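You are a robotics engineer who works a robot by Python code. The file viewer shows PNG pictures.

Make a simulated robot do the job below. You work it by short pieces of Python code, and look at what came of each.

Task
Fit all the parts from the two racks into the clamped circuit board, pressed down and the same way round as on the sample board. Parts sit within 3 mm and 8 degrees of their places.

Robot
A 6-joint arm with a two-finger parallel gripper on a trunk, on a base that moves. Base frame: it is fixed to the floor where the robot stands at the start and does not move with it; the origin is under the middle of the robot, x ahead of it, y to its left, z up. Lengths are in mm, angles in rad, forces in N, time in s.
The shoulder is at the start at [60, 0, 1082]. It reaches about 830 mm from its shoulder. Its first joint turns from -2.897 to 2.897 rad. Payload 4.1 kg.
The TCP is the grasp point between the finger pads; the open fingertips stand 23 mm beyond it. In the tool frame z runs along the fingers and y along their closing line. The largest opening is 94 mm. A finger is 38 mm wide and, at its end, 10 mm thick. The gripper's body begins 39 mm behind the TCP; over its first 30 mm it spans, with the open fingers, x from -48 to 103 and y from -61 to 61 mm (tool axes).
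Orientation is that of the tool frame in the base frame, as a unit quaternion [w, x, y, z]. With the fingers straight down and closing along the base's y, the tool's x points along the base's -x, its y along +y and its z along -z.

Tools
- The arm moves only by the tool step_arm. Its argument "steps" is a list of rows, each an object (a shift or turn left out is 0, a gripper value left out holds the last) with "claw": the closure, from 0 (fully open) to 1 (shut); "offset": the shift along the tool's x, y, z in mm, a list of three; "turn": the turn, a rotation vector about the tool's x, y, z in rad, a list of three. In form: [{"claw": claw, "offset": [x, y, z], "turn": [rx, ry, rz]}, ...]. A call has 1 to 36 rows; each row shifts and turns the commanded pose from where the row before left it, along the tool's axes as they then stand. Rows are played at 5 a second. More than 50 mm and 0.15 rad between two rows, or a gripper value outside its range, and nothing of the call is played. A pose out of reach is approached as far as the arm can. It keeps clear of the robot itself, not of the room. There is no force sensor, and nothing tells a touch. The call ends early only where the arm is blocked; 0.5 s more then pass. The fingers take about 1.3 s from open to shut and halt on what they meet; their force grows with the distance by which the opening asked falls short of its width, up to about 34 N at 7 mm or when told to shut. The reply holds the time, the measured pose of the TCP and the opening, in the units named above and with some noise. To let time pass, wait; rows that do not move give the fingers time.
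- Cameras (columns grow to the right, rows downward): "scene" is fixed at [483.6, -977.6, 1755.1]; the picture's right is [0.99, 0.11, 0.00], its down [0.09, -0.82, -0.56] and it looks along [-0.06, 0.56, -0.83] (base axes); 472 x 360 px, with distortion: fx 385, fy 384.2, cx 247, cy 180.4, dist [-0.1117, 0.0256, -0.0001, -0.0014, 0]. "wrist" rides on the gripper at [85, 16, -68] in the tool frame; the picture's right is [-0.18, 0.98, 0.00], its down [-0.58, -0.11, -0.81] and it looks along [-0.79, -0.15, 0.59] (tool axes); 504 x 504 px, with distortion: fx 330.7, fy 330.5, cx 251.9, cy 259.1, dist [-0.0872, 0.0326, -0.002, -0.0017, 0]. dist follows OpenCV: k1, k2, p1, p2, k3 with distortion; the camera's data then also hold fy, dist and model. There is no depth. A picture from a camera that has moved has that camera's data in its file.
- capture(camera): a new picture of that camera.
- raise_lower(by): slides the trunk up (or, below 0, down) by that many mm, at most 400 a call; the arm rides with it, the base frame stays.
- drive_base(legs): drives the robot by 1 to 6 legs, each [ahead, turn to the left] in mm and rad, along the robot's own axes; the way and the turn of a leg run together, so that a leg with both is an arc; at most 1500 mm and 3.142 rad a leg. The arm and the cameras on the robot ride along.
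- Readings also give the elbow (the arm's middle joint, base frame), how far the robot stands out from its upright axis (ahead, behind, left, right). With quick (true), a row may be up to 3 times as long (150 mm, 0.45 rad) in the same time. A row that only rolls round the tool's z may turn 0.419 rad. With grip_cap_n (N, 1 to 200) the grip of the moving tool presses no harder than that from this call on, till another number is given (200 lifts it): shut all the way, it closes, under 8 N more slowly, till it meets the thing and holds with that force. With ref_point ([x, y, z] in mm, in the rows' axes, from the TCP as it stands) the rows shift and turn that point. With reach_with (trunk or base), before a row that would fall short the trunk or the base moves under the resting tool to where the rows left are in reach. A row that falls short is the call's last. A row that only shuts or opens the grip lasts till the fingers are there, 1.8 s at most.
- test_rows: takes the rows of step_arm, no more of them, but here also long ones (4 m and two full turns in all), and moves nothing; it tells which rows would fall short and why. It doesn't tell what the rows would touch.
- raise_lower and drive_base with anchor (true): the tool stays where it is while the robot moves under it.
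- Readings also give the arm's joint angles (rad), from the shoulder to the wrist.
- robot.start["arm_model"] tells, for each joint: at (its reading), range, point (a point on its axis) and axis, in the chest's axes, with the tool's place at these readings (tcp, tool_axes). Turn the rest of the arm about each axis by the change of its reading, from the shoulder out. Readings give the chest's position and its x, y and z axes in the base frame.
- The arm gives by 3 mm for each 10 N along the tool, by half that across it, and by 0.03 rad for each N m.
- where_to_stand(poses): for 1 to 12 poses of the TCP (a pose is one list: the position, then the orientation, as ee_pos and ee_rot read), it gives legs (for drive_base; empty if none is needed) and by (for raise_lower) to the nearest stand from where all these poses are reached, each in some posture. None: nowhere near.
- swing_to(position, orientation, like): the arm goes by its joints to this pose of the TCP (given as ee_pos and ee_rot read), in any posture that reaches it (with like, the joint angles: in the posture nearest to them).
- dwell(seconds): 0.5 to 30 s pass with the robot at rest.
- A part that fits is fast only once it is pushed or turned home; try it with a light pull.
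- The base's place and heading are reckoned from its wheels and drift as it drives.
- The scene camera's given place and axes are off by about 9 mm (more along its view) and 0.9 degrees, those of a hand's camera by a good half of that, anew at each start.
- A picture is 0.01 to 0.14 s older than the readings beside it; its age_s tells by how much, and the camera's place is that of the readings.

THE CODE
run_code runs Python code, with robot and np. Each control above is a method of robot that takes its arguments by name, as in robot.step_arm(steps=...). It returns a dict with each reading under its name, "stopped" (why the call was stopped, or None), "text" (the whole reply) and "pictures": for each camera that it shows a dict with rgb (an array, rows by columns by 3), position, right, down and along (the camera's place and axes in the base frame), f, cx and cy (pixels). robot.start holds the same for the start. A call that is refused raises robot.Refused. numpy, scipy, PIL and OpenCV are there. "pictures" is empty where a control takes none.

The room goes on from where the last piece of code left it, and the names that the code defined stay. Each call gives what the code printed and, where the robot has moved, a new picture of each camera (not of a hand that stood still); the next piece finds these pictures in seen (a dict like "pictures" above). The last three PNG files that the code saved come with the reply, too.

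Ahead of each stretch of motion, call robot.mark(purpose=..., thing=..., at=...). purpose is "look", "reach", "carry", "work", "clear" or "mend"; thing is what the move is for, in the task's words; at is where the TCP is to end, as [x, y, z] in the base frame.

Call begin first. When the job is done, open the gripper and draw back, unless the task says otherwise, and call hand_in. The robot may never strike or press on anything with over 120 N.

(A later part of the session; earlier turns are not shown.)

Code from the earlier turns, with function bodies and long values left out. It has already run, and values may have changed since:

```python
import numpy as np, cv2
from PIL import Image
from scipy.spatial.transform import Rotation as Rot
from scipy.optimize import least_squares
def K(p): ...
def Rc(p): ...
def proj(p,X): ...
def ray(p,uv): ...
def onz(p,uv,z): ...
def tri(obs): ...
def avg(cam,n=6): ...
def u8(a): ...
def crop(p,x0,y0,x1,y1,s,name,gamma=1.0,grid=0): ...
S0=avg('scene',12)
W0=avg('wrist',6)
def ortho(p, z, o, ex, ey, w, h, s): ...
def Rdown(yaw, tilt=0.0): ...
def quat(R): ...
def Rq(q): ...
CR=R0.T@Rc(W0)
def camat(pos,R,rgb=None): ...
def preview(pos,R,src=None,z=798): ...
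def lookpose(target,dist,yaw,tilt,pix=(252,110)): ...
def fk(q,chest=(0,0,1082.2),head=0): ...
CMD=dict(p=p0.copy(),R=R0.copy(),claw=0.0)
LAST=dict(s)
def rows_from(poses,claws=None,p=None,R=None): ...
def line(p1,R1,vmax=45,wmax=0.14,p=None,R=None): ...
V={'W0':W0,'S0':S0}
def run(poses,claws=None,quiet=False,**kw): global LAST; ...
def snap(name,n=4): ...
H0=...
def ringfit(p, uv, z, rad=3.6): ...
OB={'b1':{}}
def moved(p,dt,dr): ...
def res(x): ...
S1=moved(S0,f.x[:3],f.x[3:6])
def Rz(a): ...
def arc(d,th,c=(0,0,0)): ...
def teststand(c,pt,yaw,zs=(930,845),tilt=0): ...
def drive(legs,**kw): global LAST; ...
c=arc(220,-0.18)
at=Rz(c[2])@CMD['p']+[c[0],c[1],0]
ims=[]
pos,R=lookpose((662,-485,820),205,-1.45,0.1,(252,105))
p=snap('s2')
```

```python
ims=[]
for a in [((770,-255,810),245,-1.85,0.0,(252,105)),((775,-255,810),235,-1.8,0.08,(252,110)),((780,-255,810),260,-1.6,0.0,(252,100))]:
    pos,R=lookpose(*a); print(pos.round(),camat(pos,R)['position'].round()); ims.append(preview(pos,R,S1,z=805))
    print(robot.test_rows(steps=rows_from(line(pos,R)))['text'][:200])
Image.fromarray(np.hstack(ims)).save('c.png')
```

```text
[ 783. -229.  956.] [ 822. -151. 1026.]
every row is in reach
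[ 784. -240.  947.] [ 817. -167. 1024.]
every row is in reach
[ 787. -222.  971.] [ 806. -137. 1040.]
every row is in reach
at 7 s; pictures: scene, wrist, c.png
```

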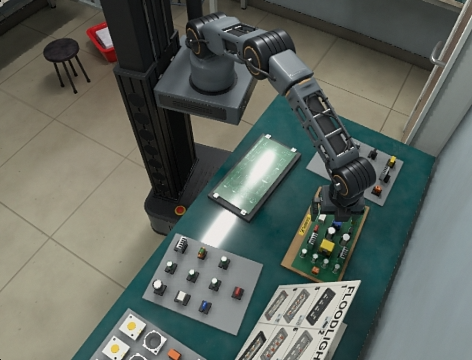

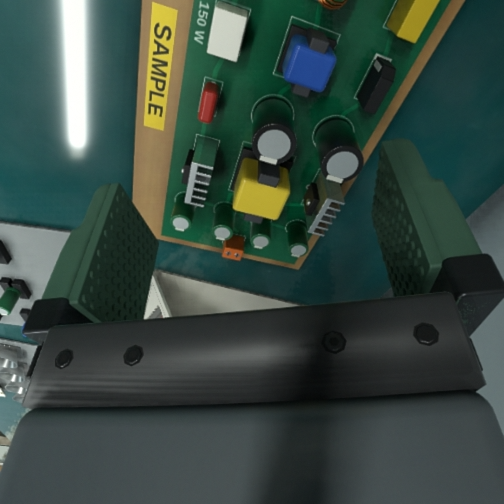

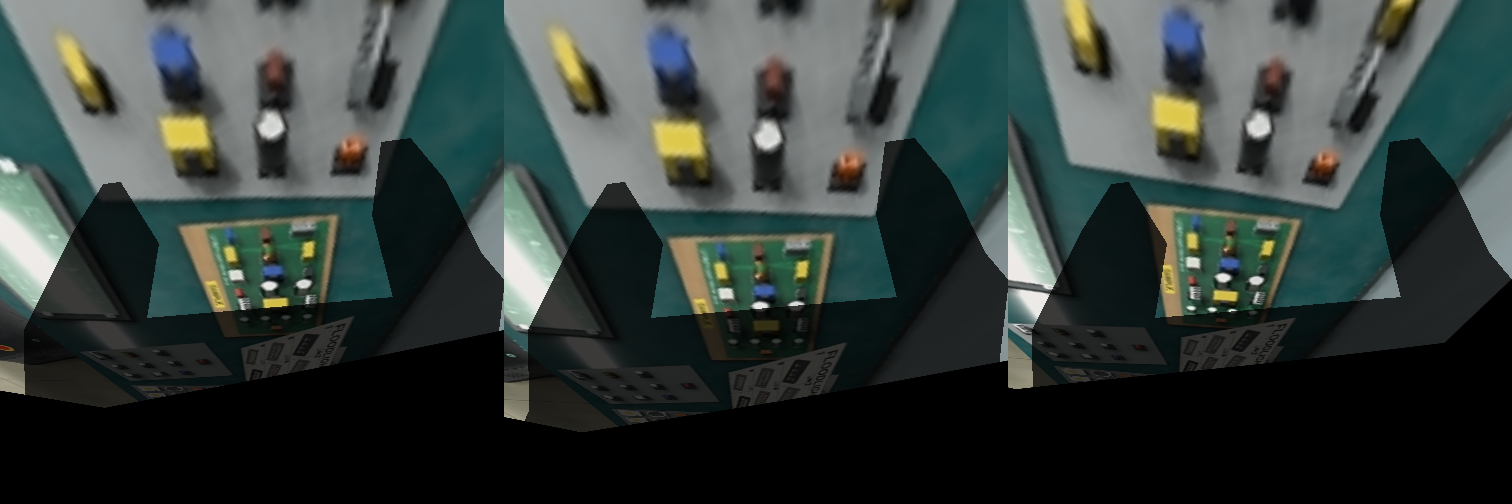

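```python
pos,R=lookpose((778,-245,810),245,-1.9,0.0,(252,135)); print(pos)
print(robot.test_rows(steps=rows_from(line(pos,R)))['text'][:200])
robot.mark(purpose='reach',thing='parts on the far rack',at=[float(x) for x in pos])
r=run(line(pos,R))
p=snap('a1'); print(p['position'],camat(pos,R)['position'],Rot.from_matrix(Rc(p)@Rc(camat(pos,R)).T).as_rotvec().round(4))
crop(p,40,0,460,310,3.7,'a.png',gamma=0.75,grid=20)
```

```text
[ 800.78217852 -204.62178295  945.93299889]
every row is in reach
t 8.6 stop None pos [801.5, -205.4, 948.3] err [ 0.7 -0.8  2.4] [ 0.0002 -0.0072  0.0026] gap 94.0 q [0.145, 0.789, 0.0, 1.353, 0.0, 0.993, 1.573] chest [220.1, -17.8, 1081.7]
[ 844.1 -129.5 1017. ] [ 843.56423789 -128.88575852 1015.53299889] [-0.0033 -0.0072  0.0019]
at 9 s; pictures: scene, wrist, a.png
```

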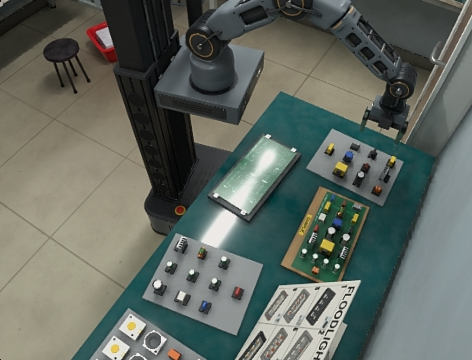

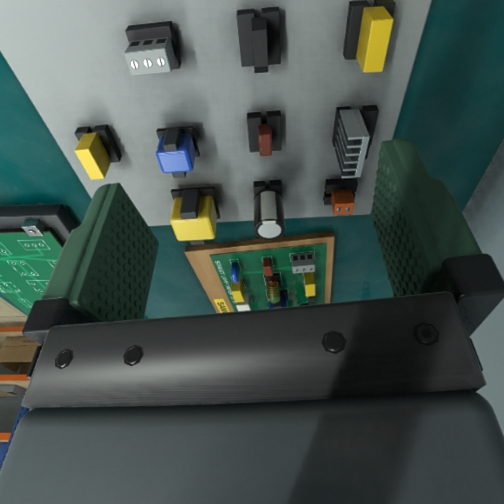

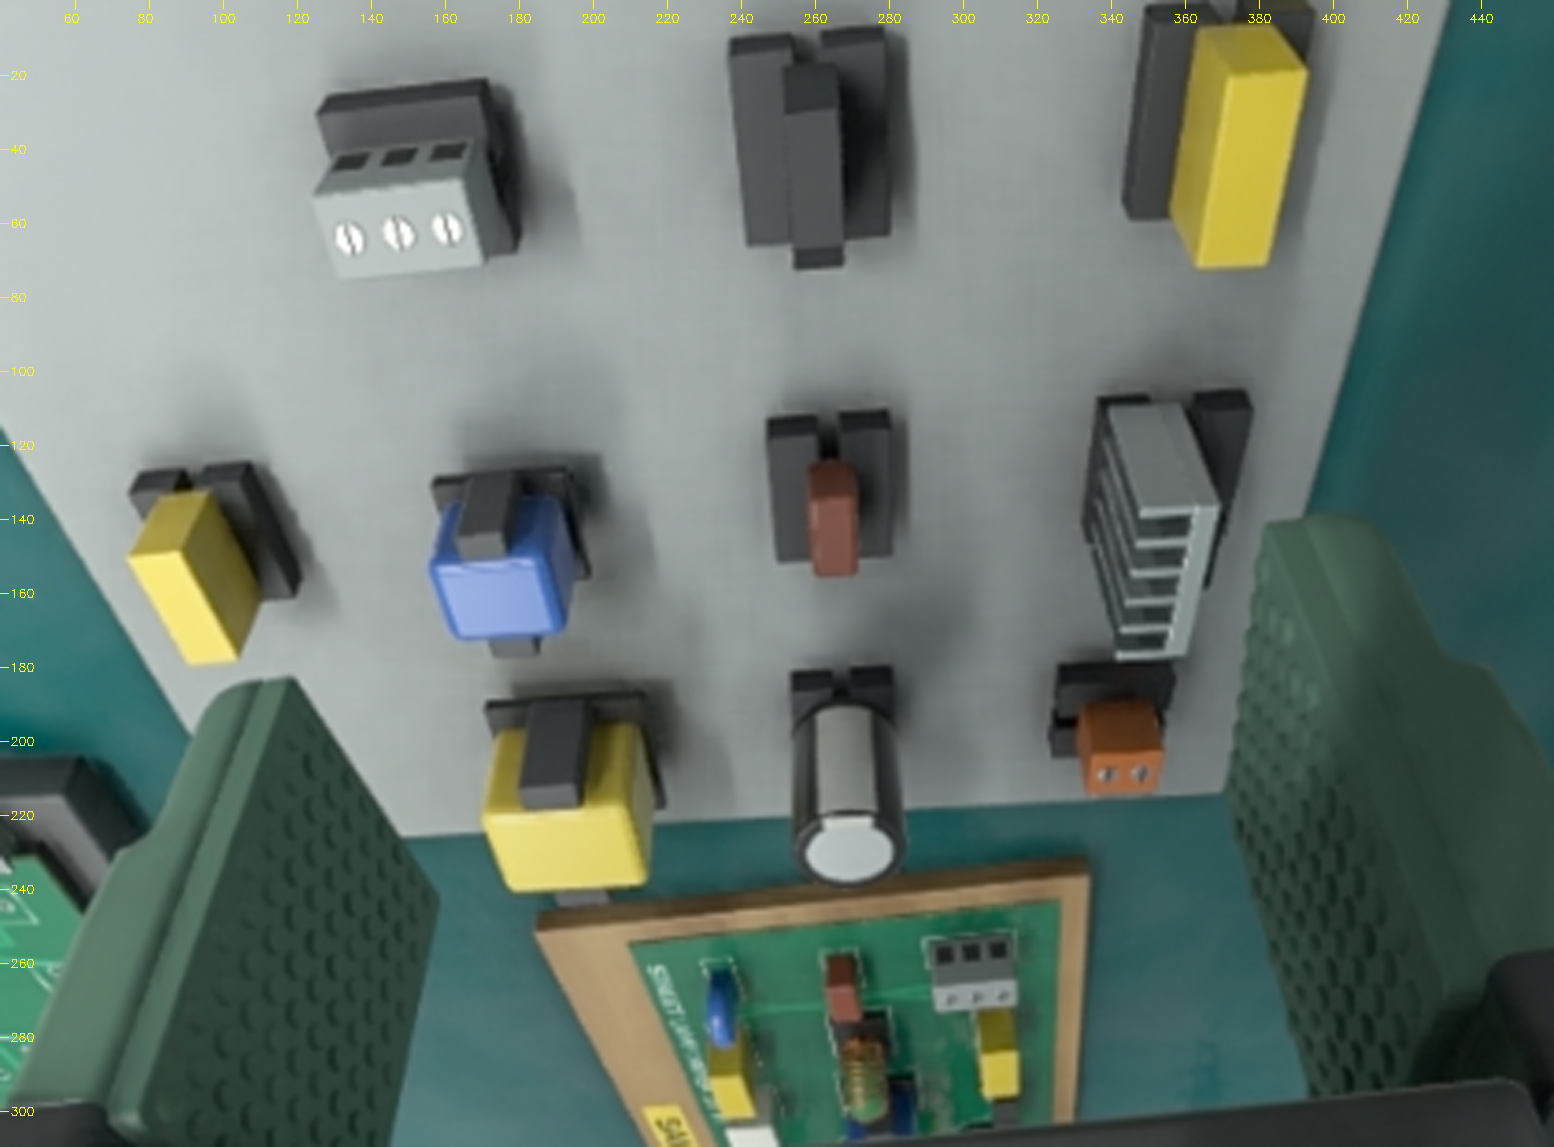

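```python
for k in ('b1','s1','s2','a1'):
    p=V[k]; L=p['last']; R=Rq(L['ee_rot']); print(k,(R.T@(p['position']-np.array(L['ee_pos']))).round(2),Rot.from_matrix(R.T@Rc(p)@CR.T).as_rotvec().round(4))
    c=np.array(L['chest position']); A=np.array(L['chest axes']); pf,Rf=fk(L['joint angles'],c,np.arctan2(A[0,1],A[0,0]))
    print('   fk-ee',(pf-L['ee_pos']).round(1),Rot.from_matrix(Rf@R.T).as_rotvec().round(4),' fk-cmd',(pf-p['cmd'][0]).round(1),Rot.from_matrix(Rf@p['cmd'][1].T).as_rotvec().round(4))
def draw(p,x0,y0,x1,y1,s,segs=(),pts=(),gamma=0.75,grid=20,name=None,cam=None,col=(255,0,0)):
    a=p['rgb'][y0:y1,x0:x1].astype(np.float32); a=255*(np.clip(a,0,255)/255)**gamma
    a=u8(cv2.resize(a,None,fx=s,fy=s,interpolation=cv2.INTER_CUBIC)).copy(); cam=cam or p
    T=lambda uv:(int(round(((uv[0]-x0+.5)*s-.5)*16)),int(round(((uv[1]-y0+.5)*s-.5)*16)))
    for A,B in segs:
        q=proj(cam,np.linspace(A,B,5))
        for i in range(4): cv2.line(a,T(q[i]),T(q[i+1]),col,1,cv2.LINE_AA,4)
    for X in pts:
        q=proj(cam,X)[0] if len(X)==3 else X; cv2.circle(a,T(q),40,(255,0,255),-1,cv2.LINE_AA,4)
    if grid:
        for x in range((x0//grid+1)*grid,x1,grid):
            X=int((x-x0+.5)*s); cv2.line(a,(X,0),(X,8),(255,255,0),1); cv2.putText(a,str(x),(X-12,22),0,0.4,(255,255,0),1)
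        for y in range((y0//grid+1)*grid,y1,grid):
            Y=int((y-y0+.5)*s); cv2.line(a,(0,Y),(8,Y),(255,255,0),1); cv2.putText(a,str(y),(10,Y+4),0,0.4,(255,255,0),1)
    if name: Image.fromarray(a).save(name)
    return a
def fingersegs(g):
    S=[]
    for sg in(-1,1):
        y=sg*g/2; c=[np.array(v,float) for v in[(19,y,-23),(19,y,23),(-19,y,23),(-19,y,-23)]]
        S+=[(c[i],c[(i+1)%4]) for i in range(4)]; S.append((c[1],c[1]+[0,sg*10,0]))
    return S
tc=camat([0,0,0],np.eye(3))
draw(V['s2'],10,160,190,350,6,fingersegs(94),cam=tc,name='a.png',gamma=0.6,grid=10)
draw(V['s2'],340,120,504,320,6,fingersegs(94),cam=tc,name='b.png',gamma=0.6,grid=10)
```

```text
b1 [ 85.69  17.27 -68.54] [ 0.0002 -0.0021  0.    ]
   fk-ee [-1.2 -0.1  1.1] [-0.0022  0.0007  0.0017]  fk-cmd [-0.4 -1.1  1.5] [ 0.0023 -0.0022 -0.0009]
s1 [ 84.28  16.58 -68.  ] [-0.0026 -0.0023  0.004 ]
   fk-ee [ 0.9  1.1 -1.8] [ 0.0009 -0.0013 -0.0028]  fk-cmd [-0.6 -0.9  0.9] [ 0.0012 -0.0033 -0.0008]
s2 [ 85.94  17.29 -68.81] [-0.0018  0.0011  0.0011]
   fk-ee [ 1.2  1.7 -0.2] [ 0.0008 -0.0007 -0.0031]  fk-cmd [ 0.7 -0.5  0.1] [ 0.0055  0.0019 -0.0019]
a1 [ 85.73  16.46 -68.37] [-0.0012 -0.0034  0.0007]
   fk-ee [-0.1  0.8 -1. ] [-0.0022  0.001  -0.0006]  fk-cmd [0.6 0.  1.4] [-0.0019 -0.0062  0.0021]
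at 9 s; pictures: a.png, b.png
```

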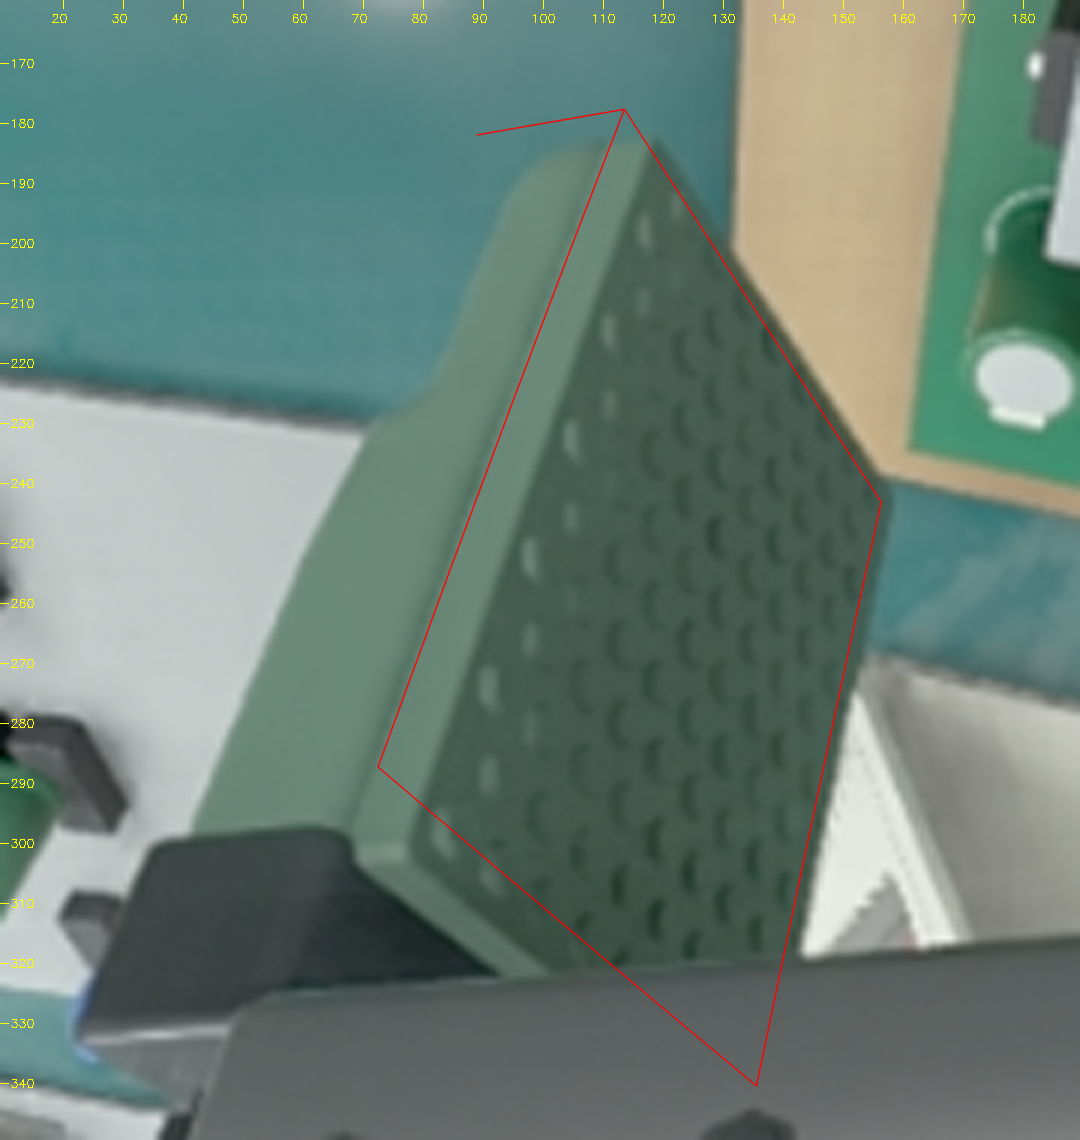

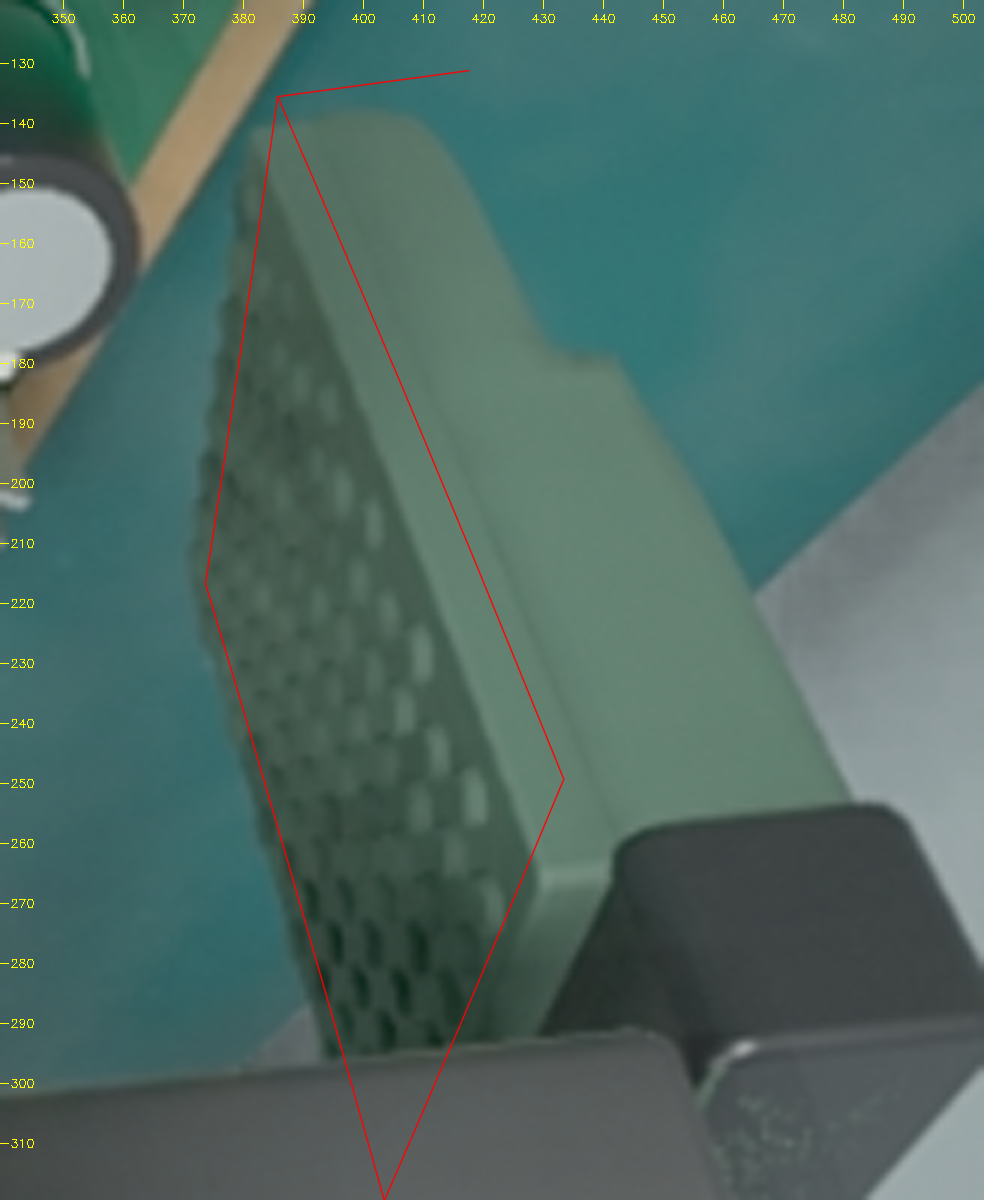

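```python
from scipy.ndimage import map_coordinates, gaussian_filter1d
def samp(img,xy):
    return np.stack([map_coordinates(img[...,c],[xy[...,1],xy[...,0]],order=3,mode='nearest',prefilter=False) for c in range(3)],-1)
from scipy.ndimage import spline_filter
def spl(p):
    if 'spl' not in p: p['spl']=np.stack([spline_filter(p['rgb'][...,c].astype(float),3) for c in range(3)],-1)
    return p['spl']
def edge_at(p,pts,nrm,w=2.0,along=1.0):
    ts=np.arange(-w-1,w+1.01,0.125); tan=np.c_[-nrm[:,1],nrm[:,0]]
    prof=np.mean([samp(spl(p),pts[:,None]+nrm[:,None]*ts[None,:,None]+a*tan[:,None]) for a in(-along,0,along)],0)
    g=np.linalg.norm(gaussian_filter1d(prof,3,axis=1,order=1),axis=2)*8
    gg=g.copy(); gg[:,np.abs(ts)>w]=0; i=gg.argmax(1); k=np.arange(len(pts))
    a,b,c=g[k,i-1],g[k,i],g[k,i+1]; ok=(b>=a)&(b>=c)
    d=ts[i]+0.125*0.5*(a-c)/np.minimum(a-2*b+c,-1e-6)*ok
    return pts+nrm*d[:,None], b*ok
def fitline(p,a,b,w=1.5,m=2.0):
    a=np.array(a,float);b=np.array(b,float);L=np.linalg.norm(b-a);d=(b-a)/L;n=np.array([-d[1],d[0]])
    m=min(m,L*.3); t=np.linspace(m,L-m,max(3,int(L-2*m))); q,g=edge_at(p,a+t[:,None]*d,np.tile(n,(len(t),1)),w)
    o=(q-a)@n; ok=g>2
    if ok.sum()<2: return a,b
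    f=least_squares(lambda x:np.r_[(x[0]+(x[1]-x[0])*t/L-o)[ok],0.05*(x[1]-x[0])],[0,0],loss='soft_l1',f_scale=.15)
    return a+n*f.x[0],b+n*f.x[1]
def inter(l1,l2):
    A=np.c_[l1[1]-l1[0],l2[0]-l2[1]]; t=np.linalg.solve(A,l2[0]-l1[0]); return l1[0]+t[0]*(l1[1]-l1[0])
def poly(p,P,closed=True,w=1.5):
    P=[np.array(x,float) for x in P]; n=len(P)
    for it in range(2):
        Ls=[fitline(p,P[i],P[(i+1)%n],w if it==0 else 1.0) for i in range(n if closed else n-1)]
        P=[inter(Ls[i-1],Ls[i]) for i in range(n)] if closed else [Ls[0][0]]+[inter(Ls[i-1],Ls[i]) for i in range(1,n-1)]+[Ls[-1][1]]
    return np.array(P)
def disc(p,uv,z,r,skip=None):
    X=onz(p,uv,z)[0]; th=np.linspace(0,2*np.pi,48,endpoint=False)
    for it in range(3):
        C=lambda t:proj(p,X+r*np.c_[np.cos(t),np.sin(t),0*t]); c=C(th); tn=C(th+.01)-c; tn/=np.linalg.norm(tn,axis=1,keepdims=True)
        q,g=edge_at(p,c,np.c_[-tn[:,1],tn[:,0]],2.0 if it==0 else 1.2,0.5); Q=onz(p,q,z)[g>0.4*np.median(g)]
        f=least_squares(lambda x:np.hypot(Q[:,0]-x[0],Q[:,1]-x[1])-x[2],[X[0],X[1],r],loss='cauchy',f_scale=.15); X[:2]=f.x[:2]; r=f.x[2]
    return proj(p,X)[0],r
def Z(x0,y0,s): return lambda *P:[np.array([x0+(a+.5)/s-.5,y0+(b+.5)/s-.5]) for a,b in P]
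z1=Z(130,130,6); z2=Z(60,0,3.8); z3=Z(40,0,3.7); z1b=Z(0,0,3)
for k in('s1','s2','a1'): OB[k]={}
def put(k,name,P,idx=None):
    for i,q in enumerate(P):
        if idx is None or i in idx: OB[k]['%s.%d'%(name,i)]=np.array(q)
put('s1','Slab',poly(V['s1'],z1((160,155),(207,228),(632,78),(596,-2))))
put('s2','Slab',poly(V['s2'],z2((318,478),(393,496),(447,38),(350,7))))
put('s1','Srel',poly(V['s1'],z1((610,275),(742,232),(785,323),(655,366))))
put('s2','Srel',poly(V['s2'],z2((558,200),(592,22),(712,63),(673,236))))
put('s1','Sy1',poly(V['s1'],z1((857,228),(1040,175),(1062,242),(884,298))))
put('a1','Sy1',poly(V['a1'],z3((722,1120),(712,1075),(748,1072),(755,1117))))
put('s1','Sy2',poly(V['s1'],z1((1015,655),(1170,610),(1181,652),(1030,692))))
put('a1','Sy2',poly(V['a1'],z3((985,1100),(981,1050),(1016,1047),(1018,1097))))
q=poly(V['s2'],z2((1345,30),(1280,140),(1350,165),(1425,45)),False); OB['s2']['Sy2.0']=q[1]; OB['s2']['Sy2.3']=q[2]
q=poly(V['s1'],z1b((800,425),(1055,342),(1106,675),(1010,698)),False); OB['s1']['Spcb.0']=q[1]; OB['s1']['Spcb.1']=q[2]
q=poly(V['a1'],z3((690,1090),(628,942),(1060,898),(1056,1080)),False); OB['a1']['Spcb.0']=q[1]; OB['a1']['Spcb.1']=q[2]
q=poly(V['s2'],z2((420,650),(386,893),(897,1000),(990,850)),False); OB['s2']['Spcb.3']=q[1]; OB['s2']['Spcb.2']=q[2]
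OB['s1']['Swood']=poly(V['s1'],z1b((900,290),(1070,233),(1095,450)),False)[1]; OB['a1']['Swood']=poly(V['a1'],z3((610,1090),(537,931),(750,910)),False)[1]
for n,a,b,r in [('SC1',(548,641),(813,549),9),('SC2',(648,812),(1072,626),9),('Sc4',(260,895),(905,950),5.5)]:
    z=tri([(V['s1'],z1(a)[0]),(V['s2'],z2(b)[0])])[0][2]
    OB['s1'][n],r1=disc(V['s1'],z1(a)[0],z,r); OB['s2'][n],r2=disc(V['s2'],z2(b)[0],z,r); print(n,z,r1,r2)
z=tri([(V['s1'],z1b((1397,567))[0]),(V['a1'],z3((849,851))[0])])[0][2]
OB['s1']['AC'],r1=disc(V['s1'],z1b((1397,567))[0],z,9); OB['a1']['AC'],r2=disc(V['a1'],z3((849,851))[0],z,9); print(z,r1,r2)
for n in sorted(set(sum([list(OB[k]) for k in('s1','s2','a1')],[]))):
    o=[(V[k],OB[k][n]) for k in('s1','s2','a1') if n in OB[k]]
    if len(o)>1: X,e=tri(o); print(n,X.round(1),e)
print({k:v for k,v in seen['wrist'].items() if k in('position','right','age_s')},V['a1']['position'],V['a1']['right'])
draw(V['a1'],0,190,100,330,8,name='a.png',grid=10)
draw(V['s1'],400,0,504,240,6,name='b.png',grid=10)
```

```text
SC1 844.0330455394818 8.948091638873 8.869105842683792
SC2 844.5151745057206 8.865144645259102 8.857057237701179
Sc4 835.4190149532424 5.781521533903026 5.631904644236648
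845.4599764432035 8.992775372212021 9.078905304756516
AC [ 761.5 -306.5  845.8] [array([-0. ,  0.1]), array([-0.1, -0.1])]
SC1 [ 674.2 -496.3  844.8] [array([-0.8,  0.6]), array([ 0.4, -1.8])]
SC2 [ 712.4 -510.   845.3] [array([-0.8,  0.5]), array([ 0.5, -1.7])]
Sc4 [ 691.3 -589.4  835.1] [array([-0.2,  0.3]), array([ 0. , -0.5])]
Slab.0 [ 591.7 -498.7  806.8] [array([-0.7,  0.5]), array([ 0.1, -1.2])]
Slab.1 [ 603.8 -502.9  807. ] [array([-0.7,  0.5]), array([ 0.2, -1.3])]
Slab.2 [ 627.6 -438.6  807. ] [array([-1.3,  0.5]), array([ 0.5, -2.5])]
Slab.3 [ 615.6 -434.3  806.7] [array([-1.2,  0.5]), array([ 0.4, -2.5])]
Spcb.0 [ 669.1 -350.6  805.3] [array([ 0., -0.]), array([0., 0.])]
Spcb.1 [ 784.7 -393.6  805.5] [array([ 0., -0.]), array([0., 0.])]
Srel.0 [ 641.9 -454.8  824.2] [array([-1.1,  0.5]), array([ 0.5, -2.2])]
Srel.1 [ 648.8 -435.8  824.1] [array([-1.2,  0.4]), array([ 0.7, -2.6])]
Srel.2 [ 663.6 -440.9  824.4] [array([-1.3,  0.5]), array([ 0.9, -2.8])]
Srel.3 [ 656.5 -460.1  824.5] [array([-1. ,  0.5]), array([ 0.5, -2. ])]
Swood [ 647.9 -334.7  804.5] [array([-0.1,  0.3]), array([-0.2, -0.1])]
Sy1.0 [ 658.1 -421.9  826. ] [array([ 0. , -0.1]), array([0., 0.])]
Sy1.1 [ 667.4 -397.7  825.6] [array([-0.1,  0.3]), array([-0.2, -0.1])]
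Sy1.2 [ 677.3 -401.5  826.1] [array([-0. ,  0.1]), array([-0.1, -0. ])]
Sy1.3 [ 668.3 -425.7  826.1] [array([-0. ,  0.1]), array([-0.1, -0. ])]
Sy2.0 [ 735.5 -451.8  825.6] [array([-1.1,  0.1]), array([ 2.6, -1.4]), array([-0.5, -0.1])]
Sy2.1 [ 744.6 -426.   826.5] [array([-0. ,  0.2]), array([-0.1, -0.1])]
Sy2.2 [ 755.4 -430.5  825.8] [array([ 0. , -0.2]), array([0.1, 0.1])]
Sy2.3 [ 745.7 -455.2  825.7] [array([-1.3, -0.1]), array([ 3.3, -1.9]), array([-0.4, -0.1])]
{'position': array([ 844.1, -129.5, 1017. ]), 'right': array([ 0.8719, -0.4897,  0.0071]), 'age_s': 0.024} [ 844.1 -129.5 1017. ] [ 0.8719 -0.4897  0.0071]
at 9 s; pictures: a.png, b.png
```

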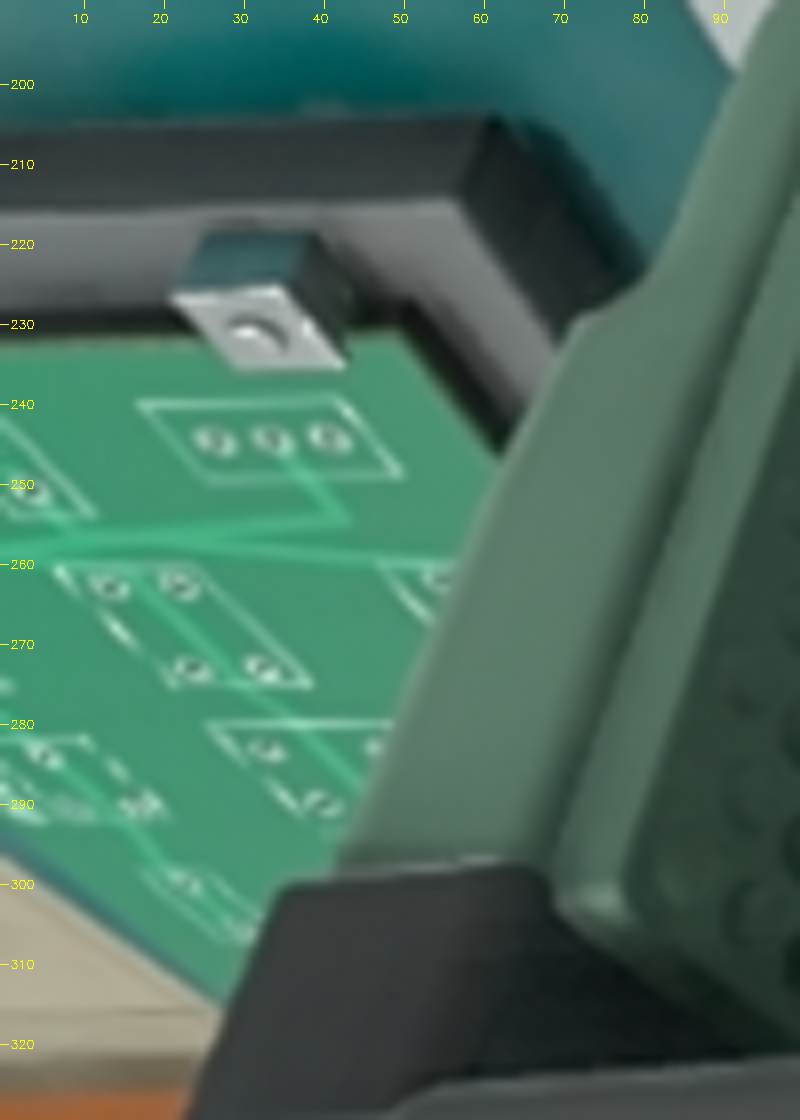

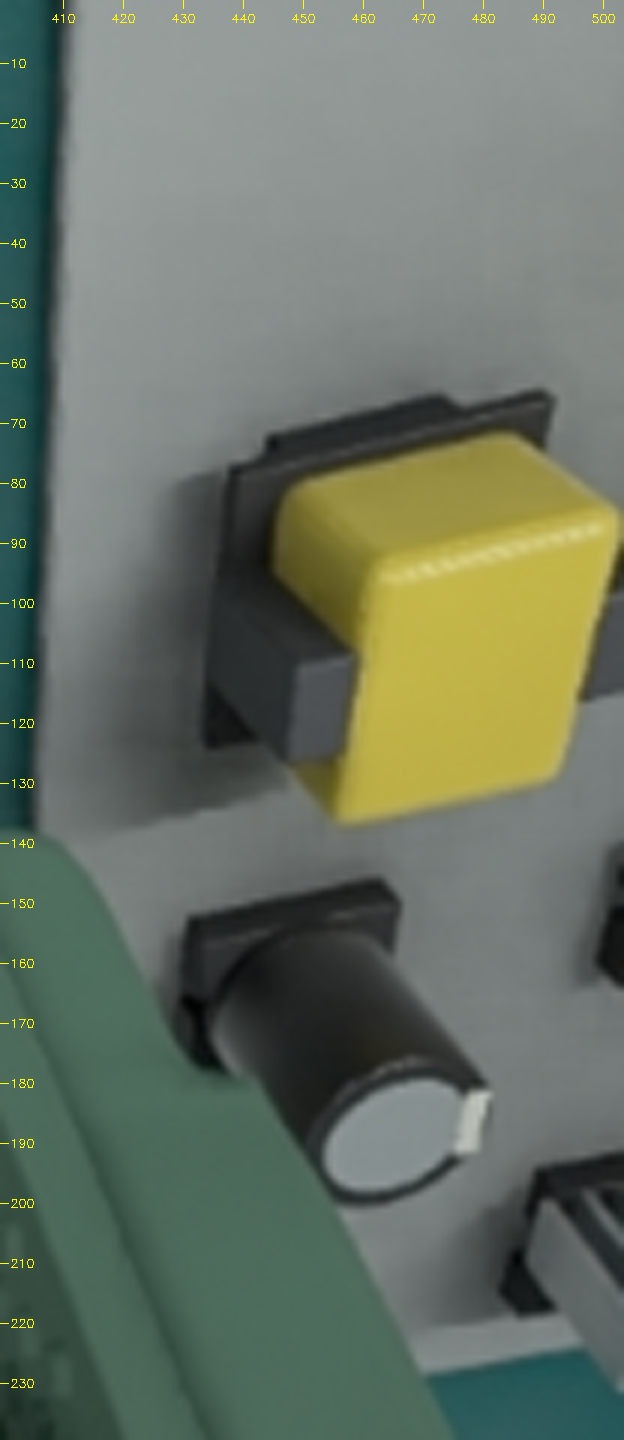

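```python
CT=np.array([85.4,16.45,-68.45])
CR=Rot.from_matrix([Rq(V[k]['last']['ee_rot']).T@Rc(V[k]) for k in('b1','s1','s2','a1')]+[CR]).mean().as_matrix()
CT0=CT.copy(); CR0=CR.copy(); print(CR0.T.round(3))
def toolpose(p):
    L=p['last']; Re=Rq(L['ee_rot']); Rcam=Rc(p)@CR0.T
    R=Rot.from_matrix([Re,Rcam]).mean().as_matrix()
    return (np.array(L['ee_pos'])+p['position']-R@CT0)/2,R
def ringfit(p,X,rad=2.9):
    # ring with dark hole: correlate on a rectified patch, white clipped
    X=np.array(X,float); s=10
    for it in range(2):
        g=ortho(p,X[2],X,(1,0),(0,1),12,12,s)[...,0]; n=g.shape[0]; yy,xx=np.mgrid[:n,:n]; xx=(xx-n/2)/s; yy=(yy-n/2)/s
        r=np.hypot(xx,yy); T=(np.exp(-.5*((r-1.7)/.45)**2)); w=np.clip((2.45-r)/.3,0,1); T=(T-(T*w).sum()/w.sum())*w
        T=T[35:86,35:86].astype(np.float32); c=cv2.matchTemplate(g,T,cv2.TM_CCORR)/np.abs(T).sum()
        m=35; W=16 if it==0 else 5; cc=c[m-W:m+W+1,m-W:m+W+1]; i,j=np.unravel_index(cc.argmax(),cc.shape); i+=m-W; j+=m-W
        dy=.5*(c[i-1,j]-c[i+1,j])/(c[i-1,j]-2*c[i,j]+c[i+1,j]); dx=.5*(c[i,j-1]-c[i,j+1])/(c[i,j-1]-2*c[i,j]+c[i,j+1])
        X=X+[(j+np.clip(dx,-1,1)-m)/s,(i+np.clip(dy,-1,1)-m)/s,0]
    return proj(p,X)[0],c[i,j]
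p=V['b1']; old=dict(OB['b1']); OB['b1']={}
for k,l in H0.items():
    for i,uv in enumerate(l):
        q,sc=ringfit(p,onz(p,uv,815)[0]); OB['b1']['B%s.%d'%(k,i)]=q; print(k,i,(q-old[k+'.%d'%i]).round(2),round(sc),end='; ')
z4=Z(0,190,8)
for n,uv in {'grey.0':(215,442),'grey.1':(273,440),'grey.2':(330,437),'tor.1':(108,587),'tor.3':(179,584),'tor.0':(192,671),'tor.2':(262,668),'blu.1':(268,748),'blu.0':(322,802),'fus.0':(30,495),'rel.2':(45,757)}.items():
    q,sc=ringfit(V['a1'],onz(V['a1'],z4(uv)[0],815)[0]); OB['a1']['B'+n]=q; print(n,(q-z4(uv)[0]).round(2),round(sc))
OB['a1']['Bpcb.1']=poly(V['a1'],z4((345,333),(402,330),(470,420)),False)[1]
q=poly(V['b1'],z1b((120,130),(108,113),(300,100)),False); OB['b1']['Bpcb.3']=q[1]
q=poly(V['b1'],z1b((1150,44),(1343,40),(1333,72)),False); OB['b1']['Bpcb.0']=q[1]
# finger corners
zl=Z(10,160,6); zr=Z(340,120,6)
FC={}
q=poly(V['s2'],zl((410,835),(653,138),(893,488),(803,950)),False); print(q); FC['Ln']=q[1]; FC['Lf']=q[2]
q=poly(V['s2'],zr((535,870),(250,128),(190,560),(325,1050)),False); print(q); FC['Rn']=q[1]; FC['Rf']=q[2]
FC['Lu']=zl((408,862))[0]; FC['Ru']=zr((540,888))[0]
for k,uv in FC.items():
    d=ray(camat([0,0,0],np.eye(3)),uv)[0]; y=-47 if k[0]=='L' else 47; print(k,(CT+d*(y-CT[1])/d[1]).round(2))
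```

```text
[[-0.185  0.983 -0.   ]
 [-0.58  -0.109 -0.807]
 [-0.793 -0.149  0.591]]
c1 0 [1.1  0.01] 45; c1 1 [0.06 0.04] 46; c2 0 [ 1.18 -0.1 ] 35; c2 1 [-0.   -0.02] 35; c3 0 [ 9.35 -0.4 ] 29; c3 1 [ 0.03 -0.  ] 33; c4 0 [21.04 -1.65] 20; c4 1 [ 0.01 -0.05] 15; org 0 [ 0.01 -0.05] 38; org 1 [0.05 0.08] 31; hs1 0 [-0.01 -0.01] 47; hs1 1 [-0.02 -0.01] 48; hs1 2 [0.   0.04] 48; red 0 [-0.01  0.  ] 50; red 1 [-0.04 -0.04] 50; rel 0 [0.01 0.01] 49; rel 1 [0.   0.01] 49; rel 2 [0.01 0.  ] 43; y1 0 [ 0.   -0.01] 43; y1 1 [-0.02  0.  ] 42; var 0 [-0.02 -0.05] 42; var 1 [ 0.04 -0.01] 39; tr 0 [ 0.02 -0.03] 37; tr 1 [-0.03 -0.  ] 39; tr 2 [-0.03 -0.03] 31; tr 3 [0.01 0.04] 32; C1 0 [ 0.01 -0.02] 34; C1 1 [0.02 0.02] 36; blu 0 [-0.01  0.03] 37; blu 1 [-0.01  0.05] 39; blu 2 [0.02 0.03] 28; blu 3 [-0.05  0.03] 34; tor 0 [ 0.02 -0.02] 37; tor 1 [-0.    0.07] 35; tor 2 [-0.   -0.03] 31; tor 3 [-0.    0.08] 35; fus 0 [-0.   -0.05] 37; fus 1 [-0.01  0.04] 34; hs2 0 [-0.01  0.06] 22; hs2 1 [0.01 0.01] 21; hs2 2 [-0.03  0.11] 22; C2 0 [ 0.01 -0.01] 23; C2 1 [0.05 0.03] 23; br 0 [ 0.   -0.03] 25; br 1 [-0.03 -0.12] 24; br 2 [-1.1   0.02] 27; y2 0 [-0.01 -0.  ] 27; y2 1 [ 0.02 -0.01] 22; grey.0 [ 0.14 -0.18] 7
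grey.1 [-0.07 -0.18] 8
grey.2 [-0.15 -0.02] 9
tor.1 [0.28 0.05] 11
tor.3 [-0.05  0.44] 9
tor.0 [ 0.01 -0.45] 13
tor.2 [ 0.1 -0.1] 11
blu.1 [-0.37 -0.15] 7
blu.0 [0.09 0.19] 9
fus.0 [ 0.12 -0.56] 14
rel.2 [-0.03 -0.1 ] 8
[[ 77.53513236 298.61697976]
 [118.51761811 181.33207052]
 [158.7730594  242.37810959]
 [142.97476574 317.83049669]]
[[429.45133001 264.31392143]
 [381.05616762 139.58725127]
 [370.71010211 215.05472185]
 [393.36689879 294.68868877]]
Ln [ 15.39 -47.    26.24]
Lf [-21.74 -47.    26.66]
Rn [15.47 47.   26.77]
Rf [-21.22  47.    26.85]
Lu [ 14.6  -47.   -24.51]
Ru [ 14.22  47.   -24.01]
at 9 s; pictures: none, as the robot has not moved
```

```python
from scipy.sparse import lil_matrix
OB['s1']['Spcb.0'],OB['s1']['Spcb.1']
STAND={'b1':0,'s1':1,'s2':1,'a1':1}
def mkcam(pos,R,ct,cr):
    p={k:W0[k] for k in('f','fy','cx','cy','dist')}; p['position']=pos+R@ct; M=R@cr
    p['right'],p['down'],p['along']=M[:,0],M[:,1],M[:,2]; return p
def BA(views,fing=True,verbose=True,sp=0.45,sr=0.0014):
    names=sorted({n for k in views for n in OB[k]})
    Bn=[n for n in names if n[0]=='B']; 
    Fn=[n for n in names if n[0]!='B' and not n.startswith('Spcb') and sum(n in OB[k] for k in views)>1]
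    stands=sorted(set(STAND[k] for k in views)); TP={k:toolpose(V[k]) for k in views}
    idx={}; x0=[]; 
    def add(n,v): idx[n]=slice(len(x0),len(x0)+len(v)); x0.extend(v)
    add('he',np.zeros(6)); add('fg',[18.5,23,-26,47]); add('board',[450,-310,815,-2.06,0,0]); add('samp',[670,-490,805,-1.93]); add('size',[265,123])
    for k in views: add('v'+k,np.zeros(6))
    for st in stands: add('st%d'%st,np.zeros(6))
    for n in Bn:
        if n.startswith('Bpcb'): continue
        k=[k for k in views if n in OB[k]][0]; X=onz(V[k],OB[k][n],815)[0]; add(n,(Rz(2.06)@(X-[450,-310,815]))[:2])
    for n in Fn: add(n,tri([(V[k],OB[k][n]) for k in views if n in OB[k]])[0])
    sg=np.array([(-1,-1),(-1,1),(1,1),(1,-1)])*.5
    def unpack(x):
        g=lambda n:x[idx[n]]; ct=CT0+g('he')[:3]; cr=Rot.from_rotvec(g('he')[3:]).as_matrix()@CR0
        b=g('board'); Rb=Rot.from_rotvec([b[4],b[5],0]).as_matrix()@Rz(b[3]); sm=g('samp'); P={}
        for n in names:
            if n.startswith('Bpcb'): P[n]=b[:3]+Rb@np.r_[sg[int(n[-1])]*g('size'),0]
            elif n.startswith('Spcb'): P[n]=sm[:3]+Rz(sm[3])@np.r_[sg[int(n[-1])]*g('size'),0]
            elif n in Bn: P[n]=b[:3]+Rb@np.r_[g(n),0]
            elif n in Fn: P[n]=g(n)
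        C={};T={}
        for k in views:
            d=g('v'+k); so=g('st%d'%STAND[k]); Rs=Rot.from_rotvec(so[3:]).as_matrix(); o=np.array([450,-310,815.])
            pos=o+Rs@(TP[k][0]+d[:3]-o)+so[:3]; R=Rs@Rot.from_rotvec(d[3:]).as_matrix()@TP[k][1]; C[k]=mkcam(pos,R,ct,cr); T[k]=(pos,R)
        return g,ct,cr,P,C,T,Rb
    def res(x,det=False):
        g,ct,cr,P,C,T,Rb=unpack(x); r=[g('he')[:3]/3.5,g('he')[3:]/.006,g('board')[4:]/.001]; D={}
        for st in stands: r.append(g('st%d'%st)/(np.array([1e-3]*3+[1e-6]*3) if st==1 else np.array([6,6,.6,.001,.001,.012])))
        for k in views:
            r.append(g('v'+k)/np.array([sp]*3+[sr]*3)); ns=[n for n in OB[k] if n in P]
            if not ns: continue
            e=proj(C[k],[P[n] for n in ns])-np.array([OB[k][n] for n in ns]); D[k]=dict(zip(ns,e))
            sig=np.array([0.15 if(n[0]=='B' and 'pcb' not in n and k!='a1') else .35 for n in ns])[:,None]; e=e/sig
            r.append((e/np.sqrt(np.sqrt(1+(e/2)**2))).ravel())
        xf,zt,zu,yy=g('fg'); r.append([(xf-18.5)/1,(zt-23)/.3,(zu+26)/5,(yy-47)/.4])
        if fing:
            tcm=mkcam(np.zeros(3),np.eye(3),ct,cr); F=dict(Ln=(xf,-yy,zt),Lf=(-xf,-yy,zt),Rn=(xf,yy,zt),Rf=(-xf,yy,zt),Lu=(xf,-yy,zu),Ru=(xf,yy,zu))
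            e=proj(tcm,[F[n] for n in FC])-np.array(list(FC.values())); D['F']=dict(zip(FC,e)); r.append((e/np.array([1,1,1,1,2,2])[:,None]).ravel())
        return D if det else np.concatenate(r)
    f=least_squares(res,np.array(x0,float),x_scale='jac'); g,ct,cr,P,C,T,Rb=unpack(f.x); D=res(f.x,True)
    sd=np.sqrt(np.diag(np.linalg.pinv(f.jac.T@f.jac)))
    if verbose:
        print('cost',round(f.cost,1),'n',len(f.fun),len(f.x))
        for n in['he','fg','board','samp','size']+['st%d'%st for st in stands if st!=1]: print(n,g(n).round(4),'sd',sd[idx[n]].round(4))
        for k in views: print(k,g('v'+k)[:3].round(2),(g('v'+k)[3:]*1e3).round(1),'rms',np.sqrt(np.mean([e@e for e in D[k].values()])).round(2) if k in D else None,{n:e.round(1) for n,e in D.get(k,{}).items() if np.hypot(*e)>.8})
        if fing: print({n:e.round(1) for n,e in D['F'].items()})
    return dict(ct=ct,cr=cr,P=P,C=C,T=T,board=g('board').copy(),Rb=Rb,holes={n[1:]:g(n).copy() for n in Bn if 'pcb' not in n},samp=g('samp').copy(),size=g('size').copy(),st={st:g('st%d'%st).copy() for st in stands})
np.set_printoptions(suppress=True,linewidth=160)
ba=BA(['b1','s1','s2','a1'],False); ba=BA(['b1','s1','s2','a1'],True)
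```

```text
cost 9.5 n 272 223
he [ 3.1154  0.5375  0.2275  0.0001 -0.0012  0.0059] sd [0.9994 0.944  3.4529 0.002  0.0026 0.0026]
fg [ 18.5  23.  -26.   47. ] sd [1.     0.3    4.9998 0.4   ]
board [ 453.6713 -318.5159  817.1868   -2.0555    0.0001    0.0001] sd [1.862  1.2052 3.4624 0.0043 0.001  0.001 ]
samp [ 678.8561 -495.2368  803.1147   -1.9311] sd [0.6955 0.7158 3.414  0.0026]
size [264.6952 124.5721] sd [0.9575 0.4722]
st0 [-1.3629 -0.9528 -0.1738  0.      0.      0.003 ] sd [1.9111 1.1191 0.5727 0.001  0.001  0.0038]
b1 [-0.01 -0.01 -0.1 ] [0.  0.1 0. ] rms 0.02 {}
s1 [-0.09 -0.03 -0.15] [ 0.3  0.2 -0.5] rms 0.15 {}
s2 [ 0.16 -0.01  0.17] [-0.2 -0.1  0.1] rms 0.07 {}
a1 [-0.06  0.04  0.08] [-0.1  0.3 -0. ] rms 0.25 {}
cost 11.1 n 284 223
he [ 3.3024  0.6179 -3.6187  0.0001 -0.0016  0.0056] sd [0.6706 0.3529 0.7549 0.0018 0.0024 0.002 ]
fg [ 18.3807  23.0453 -28.2554  47.0553] sd [0.2694 0.298  0.6677 0.3129]
board [ 453.792  -318.6825  821.0823   -2.0551    0.0001    0.0001] sd [1.6859 1.0167 1.1313 0.0039 0.001  0.001 ]
samp [ 679.0879 -495.379   807.0208   -1.9308] sd [0.4894 0.6512 0.9808 0.0023]
size [264.7013 124.583 ] sd [0.8583 0.4256]
st0 [-1.6307 -1.0773 -0.1513  0.      0.      0.003 ] sd [1.8567 1.0165 0.5702 0.001  0.001  0.0038]
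b1 [-0.01 -0.01 -0.09] [0.  0.1 0. ] rms 0.02 {}
s1 [-0.21 -0.07 -0.16] [ 0.2  0.4 -0.5] rms 0.15 {}
s2 [0.24 0.11 0.17] [-0.1 -0.1  0. ] rms 0.07 {}
a1 [-0.02 -0.03  0.08] [-0.2  0.3  0.1] rms 0.25 {}
{'Ln': array([0.4, 0.2]), 'Lf': array([ 0.1, -0.1]), 'Rn': array([-0.5,  0.3]), 'Rf': array([0.1, 0.3]), 'Lu': array([-1.3, -0.2]), 'Ru': array([ 1.1, -0.7])}
at 9 s; pictures: none, as the robot has not moved
```

```python
def setcal(ba):
    global CT,CR
    CT=ba['ct'].copy(); CR=ba['cr'].copy()
setcal(ba)
def CAM(k,ba_=None):
    b=ba_ or ba
    c=dict(b['C'][k]) if k in b['C'] else mkcam(*toolpose(V[k]),CT,CR)
    c['rgb']=V[k]['rgb']; c['spl']=spl(V[k]); return c
Hs={}
for n,v in ba['holes'].items(): Hs.setdefault(n.split('.')[0],[]).append(v)
for k,v in Hs.items(): print(k,np.round(v,1).tolist(),'mean',np.mean(v,0).round(2))
sm=ba['samp']; toS=lambda X:(np.array(X)-sm[:3])@Rz(sm[3])
for n,X in ba['P'].items():
    if n[0]=='S': print(n,toS(X).round(1),end='; ')
print(ba['P']['AC'])
c=CAM('b1'); b=ba['board']; o=ortho(c,b[2],b[:3],Rz(b[3])[:2,0],-Rz(b[3])[:2,1],280,140,5.4); o=u8(o).copy(); Hh,Ww=o.shape[:2]
for x in range(-130,131,10): X=int(Ww/2+x*5.4); cv2.line(o,(X,0),(X,10),(255,255,0)); cv2.putText(o,str(x),(X-12,24),0,.4,(255,255,0))
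for y in range(-60,61,10): Y=int(Hh/2-y*5.4); cv2.line(o,(0,Y),(10,Y),(255,255,0)); cv2.putText(o,str(y),(12,Y+4),0,.4,(255,255,0))
Image.fromarray(o).save('a.png')
# finger profile
tcm=mkcam(np.zeros(3),np.eye(3),CT,CR)
for uv in zr((450,130),(550,345),(618,358),(755,590),(850,795))+zl((545,160),(435,385),(370,425),(195,830)):
    d=ray(tcm,uv)[0]; print((CT+d*(18.5-CT[0])/d[0]).round(1))
```

```text
C1 [[9.3, -4.3], [-0.7, -4.2]] mean [ 4.31 -4.24]
C2 [[9.4, 37.7], [-0.6, 37.8]] mean [ 4.37 37.76]
blu [[-27.2, -7.1], [-42.3, -7.1], [-27.2, 10.8], [-42.2, 10.9]] mean [-34.73   1.89]
br [[-27.1, 43.9], [-34.6, 43.7], [-42.2, 44.0]] mean [-34.66  43.86]
c1 [[92.2, -46.3], [84.6, -46.2]] mean [ 88.37 -46.27]
c2 [[92.2, -15.3], [84.6, -15.3]] mean [ 88.39 -15.28]
c3 [[92.2, 14.6], [84.5, 14.7]] mean [88.35 14.65]
c4 [[92.3, 45.7], [84.6, 45.4]] mean [88.41 45.54]
fus [[-105.0, -2.0], [-115.0, -2.0]] mean [-109.99   -1.98]
grey [[-113.3, 28.5], [-113.4, 35.9], [-113.4, 43.4]] mean [-113.36   35.92]
hs1 [[59.8, -44.3], [47.4, -48.7], [34.9, -44.2]] mean [ 47.35 -45.73]
hs2 [[59.9, 43.6], [47.4, 39.2], [34.9, 43.8]] mean [47.41 42.22]
org [[118.2, -4.2], [118.2, 3.3]] mean [118.23  -0.43]
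red [[11.8, -44.2], [-3.2, -44.2]] mean [  4.31 -44.2 ]
rel [[-27.3, -47.1], [-27.2, -37.1], [-42.3, -42.1]] mean [-32.26 -42.13]
tor [[-63.8, -5.1], [-83.8, -4.9], [-63.8, 4.9], [-83.8, 5.0]] mean [-73.83  -0.02]
tr [[59.8, -12.3], [34.9, -12.3], [59.9, 15.7], [34.9, 15.8]] mean [47.36  1.72]
var [[-106.3, -38.1], [-113.9, -38.0]] mean [-110.09  -38.06]
y1 [[-63.9, -42.1], [-84.0, -42.1]] mean [-73.9 -42.1]
y2 [[-63.7, 41.9], [-83.8, 41.9]] mean [-73.71  41.88]
SC1 [ 4.  -4.4 37.5]; SC2 [ 4.  37.7 37.2]; Sc4 [88.1 45.8 26.9]; Slab.0 [ 34.9 -82.9  -0.2]; Slab.1 [ 34.8 -69.9  -0.1]; Slab.2 [-35.1 -69.8   0.1]; Slab.3 [-35.  -82.9  -0.1]; Spcb.0 [-132.4  -62.3    0. ]; Spcb.1 [-132.4   62.3    0. ]; Spcb.2 [132.4  62.3   0. ]; Spcb.3 [132.4 -62.3   0. ]; Srel.0 [-24.7 -50.5  17.4]; Srel.1 [-45.4 -50.6  17.4]; Srel.2 [-45.6 -34.6  17.5]; Srel.3 [-24.7 -34.5  17.4]; Swood [-140.1  -88.1   -0.9]; Sy1.0 [-61.1 -47.7  21. ]; Sy1.1 [-87.3 -47.4  20.5]; Sy1.2 [-87.1 -36.7  21. ]; Sy1.3 [-61.1 -36.8  21. ]; Sy2.0 [-61.1  36.3  21. ]; Sy2.1 [-87.6  35.6  21.4]; Sy2.2 [-87.1  47.5  20.7]; Sy2.3 [-61.3  47.1  21.1]; [ 760.98011041 -305.39428009  847.731654  ]
[18.5 57.1 19.6]
[18.5 56.7  2.1]
[18.5 59.4  0.6]
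[ 18.5  60.1 -14.6]
[ 18.5  59.8 -25.8]
[ 18.5 -54.4  22. ]
[ 18.5 -55.8   3.3]
[ 18.5 -59.2   0.8]
[ 18.5 -59.7 -25.5]
at 9 s; pictures: a.png
```

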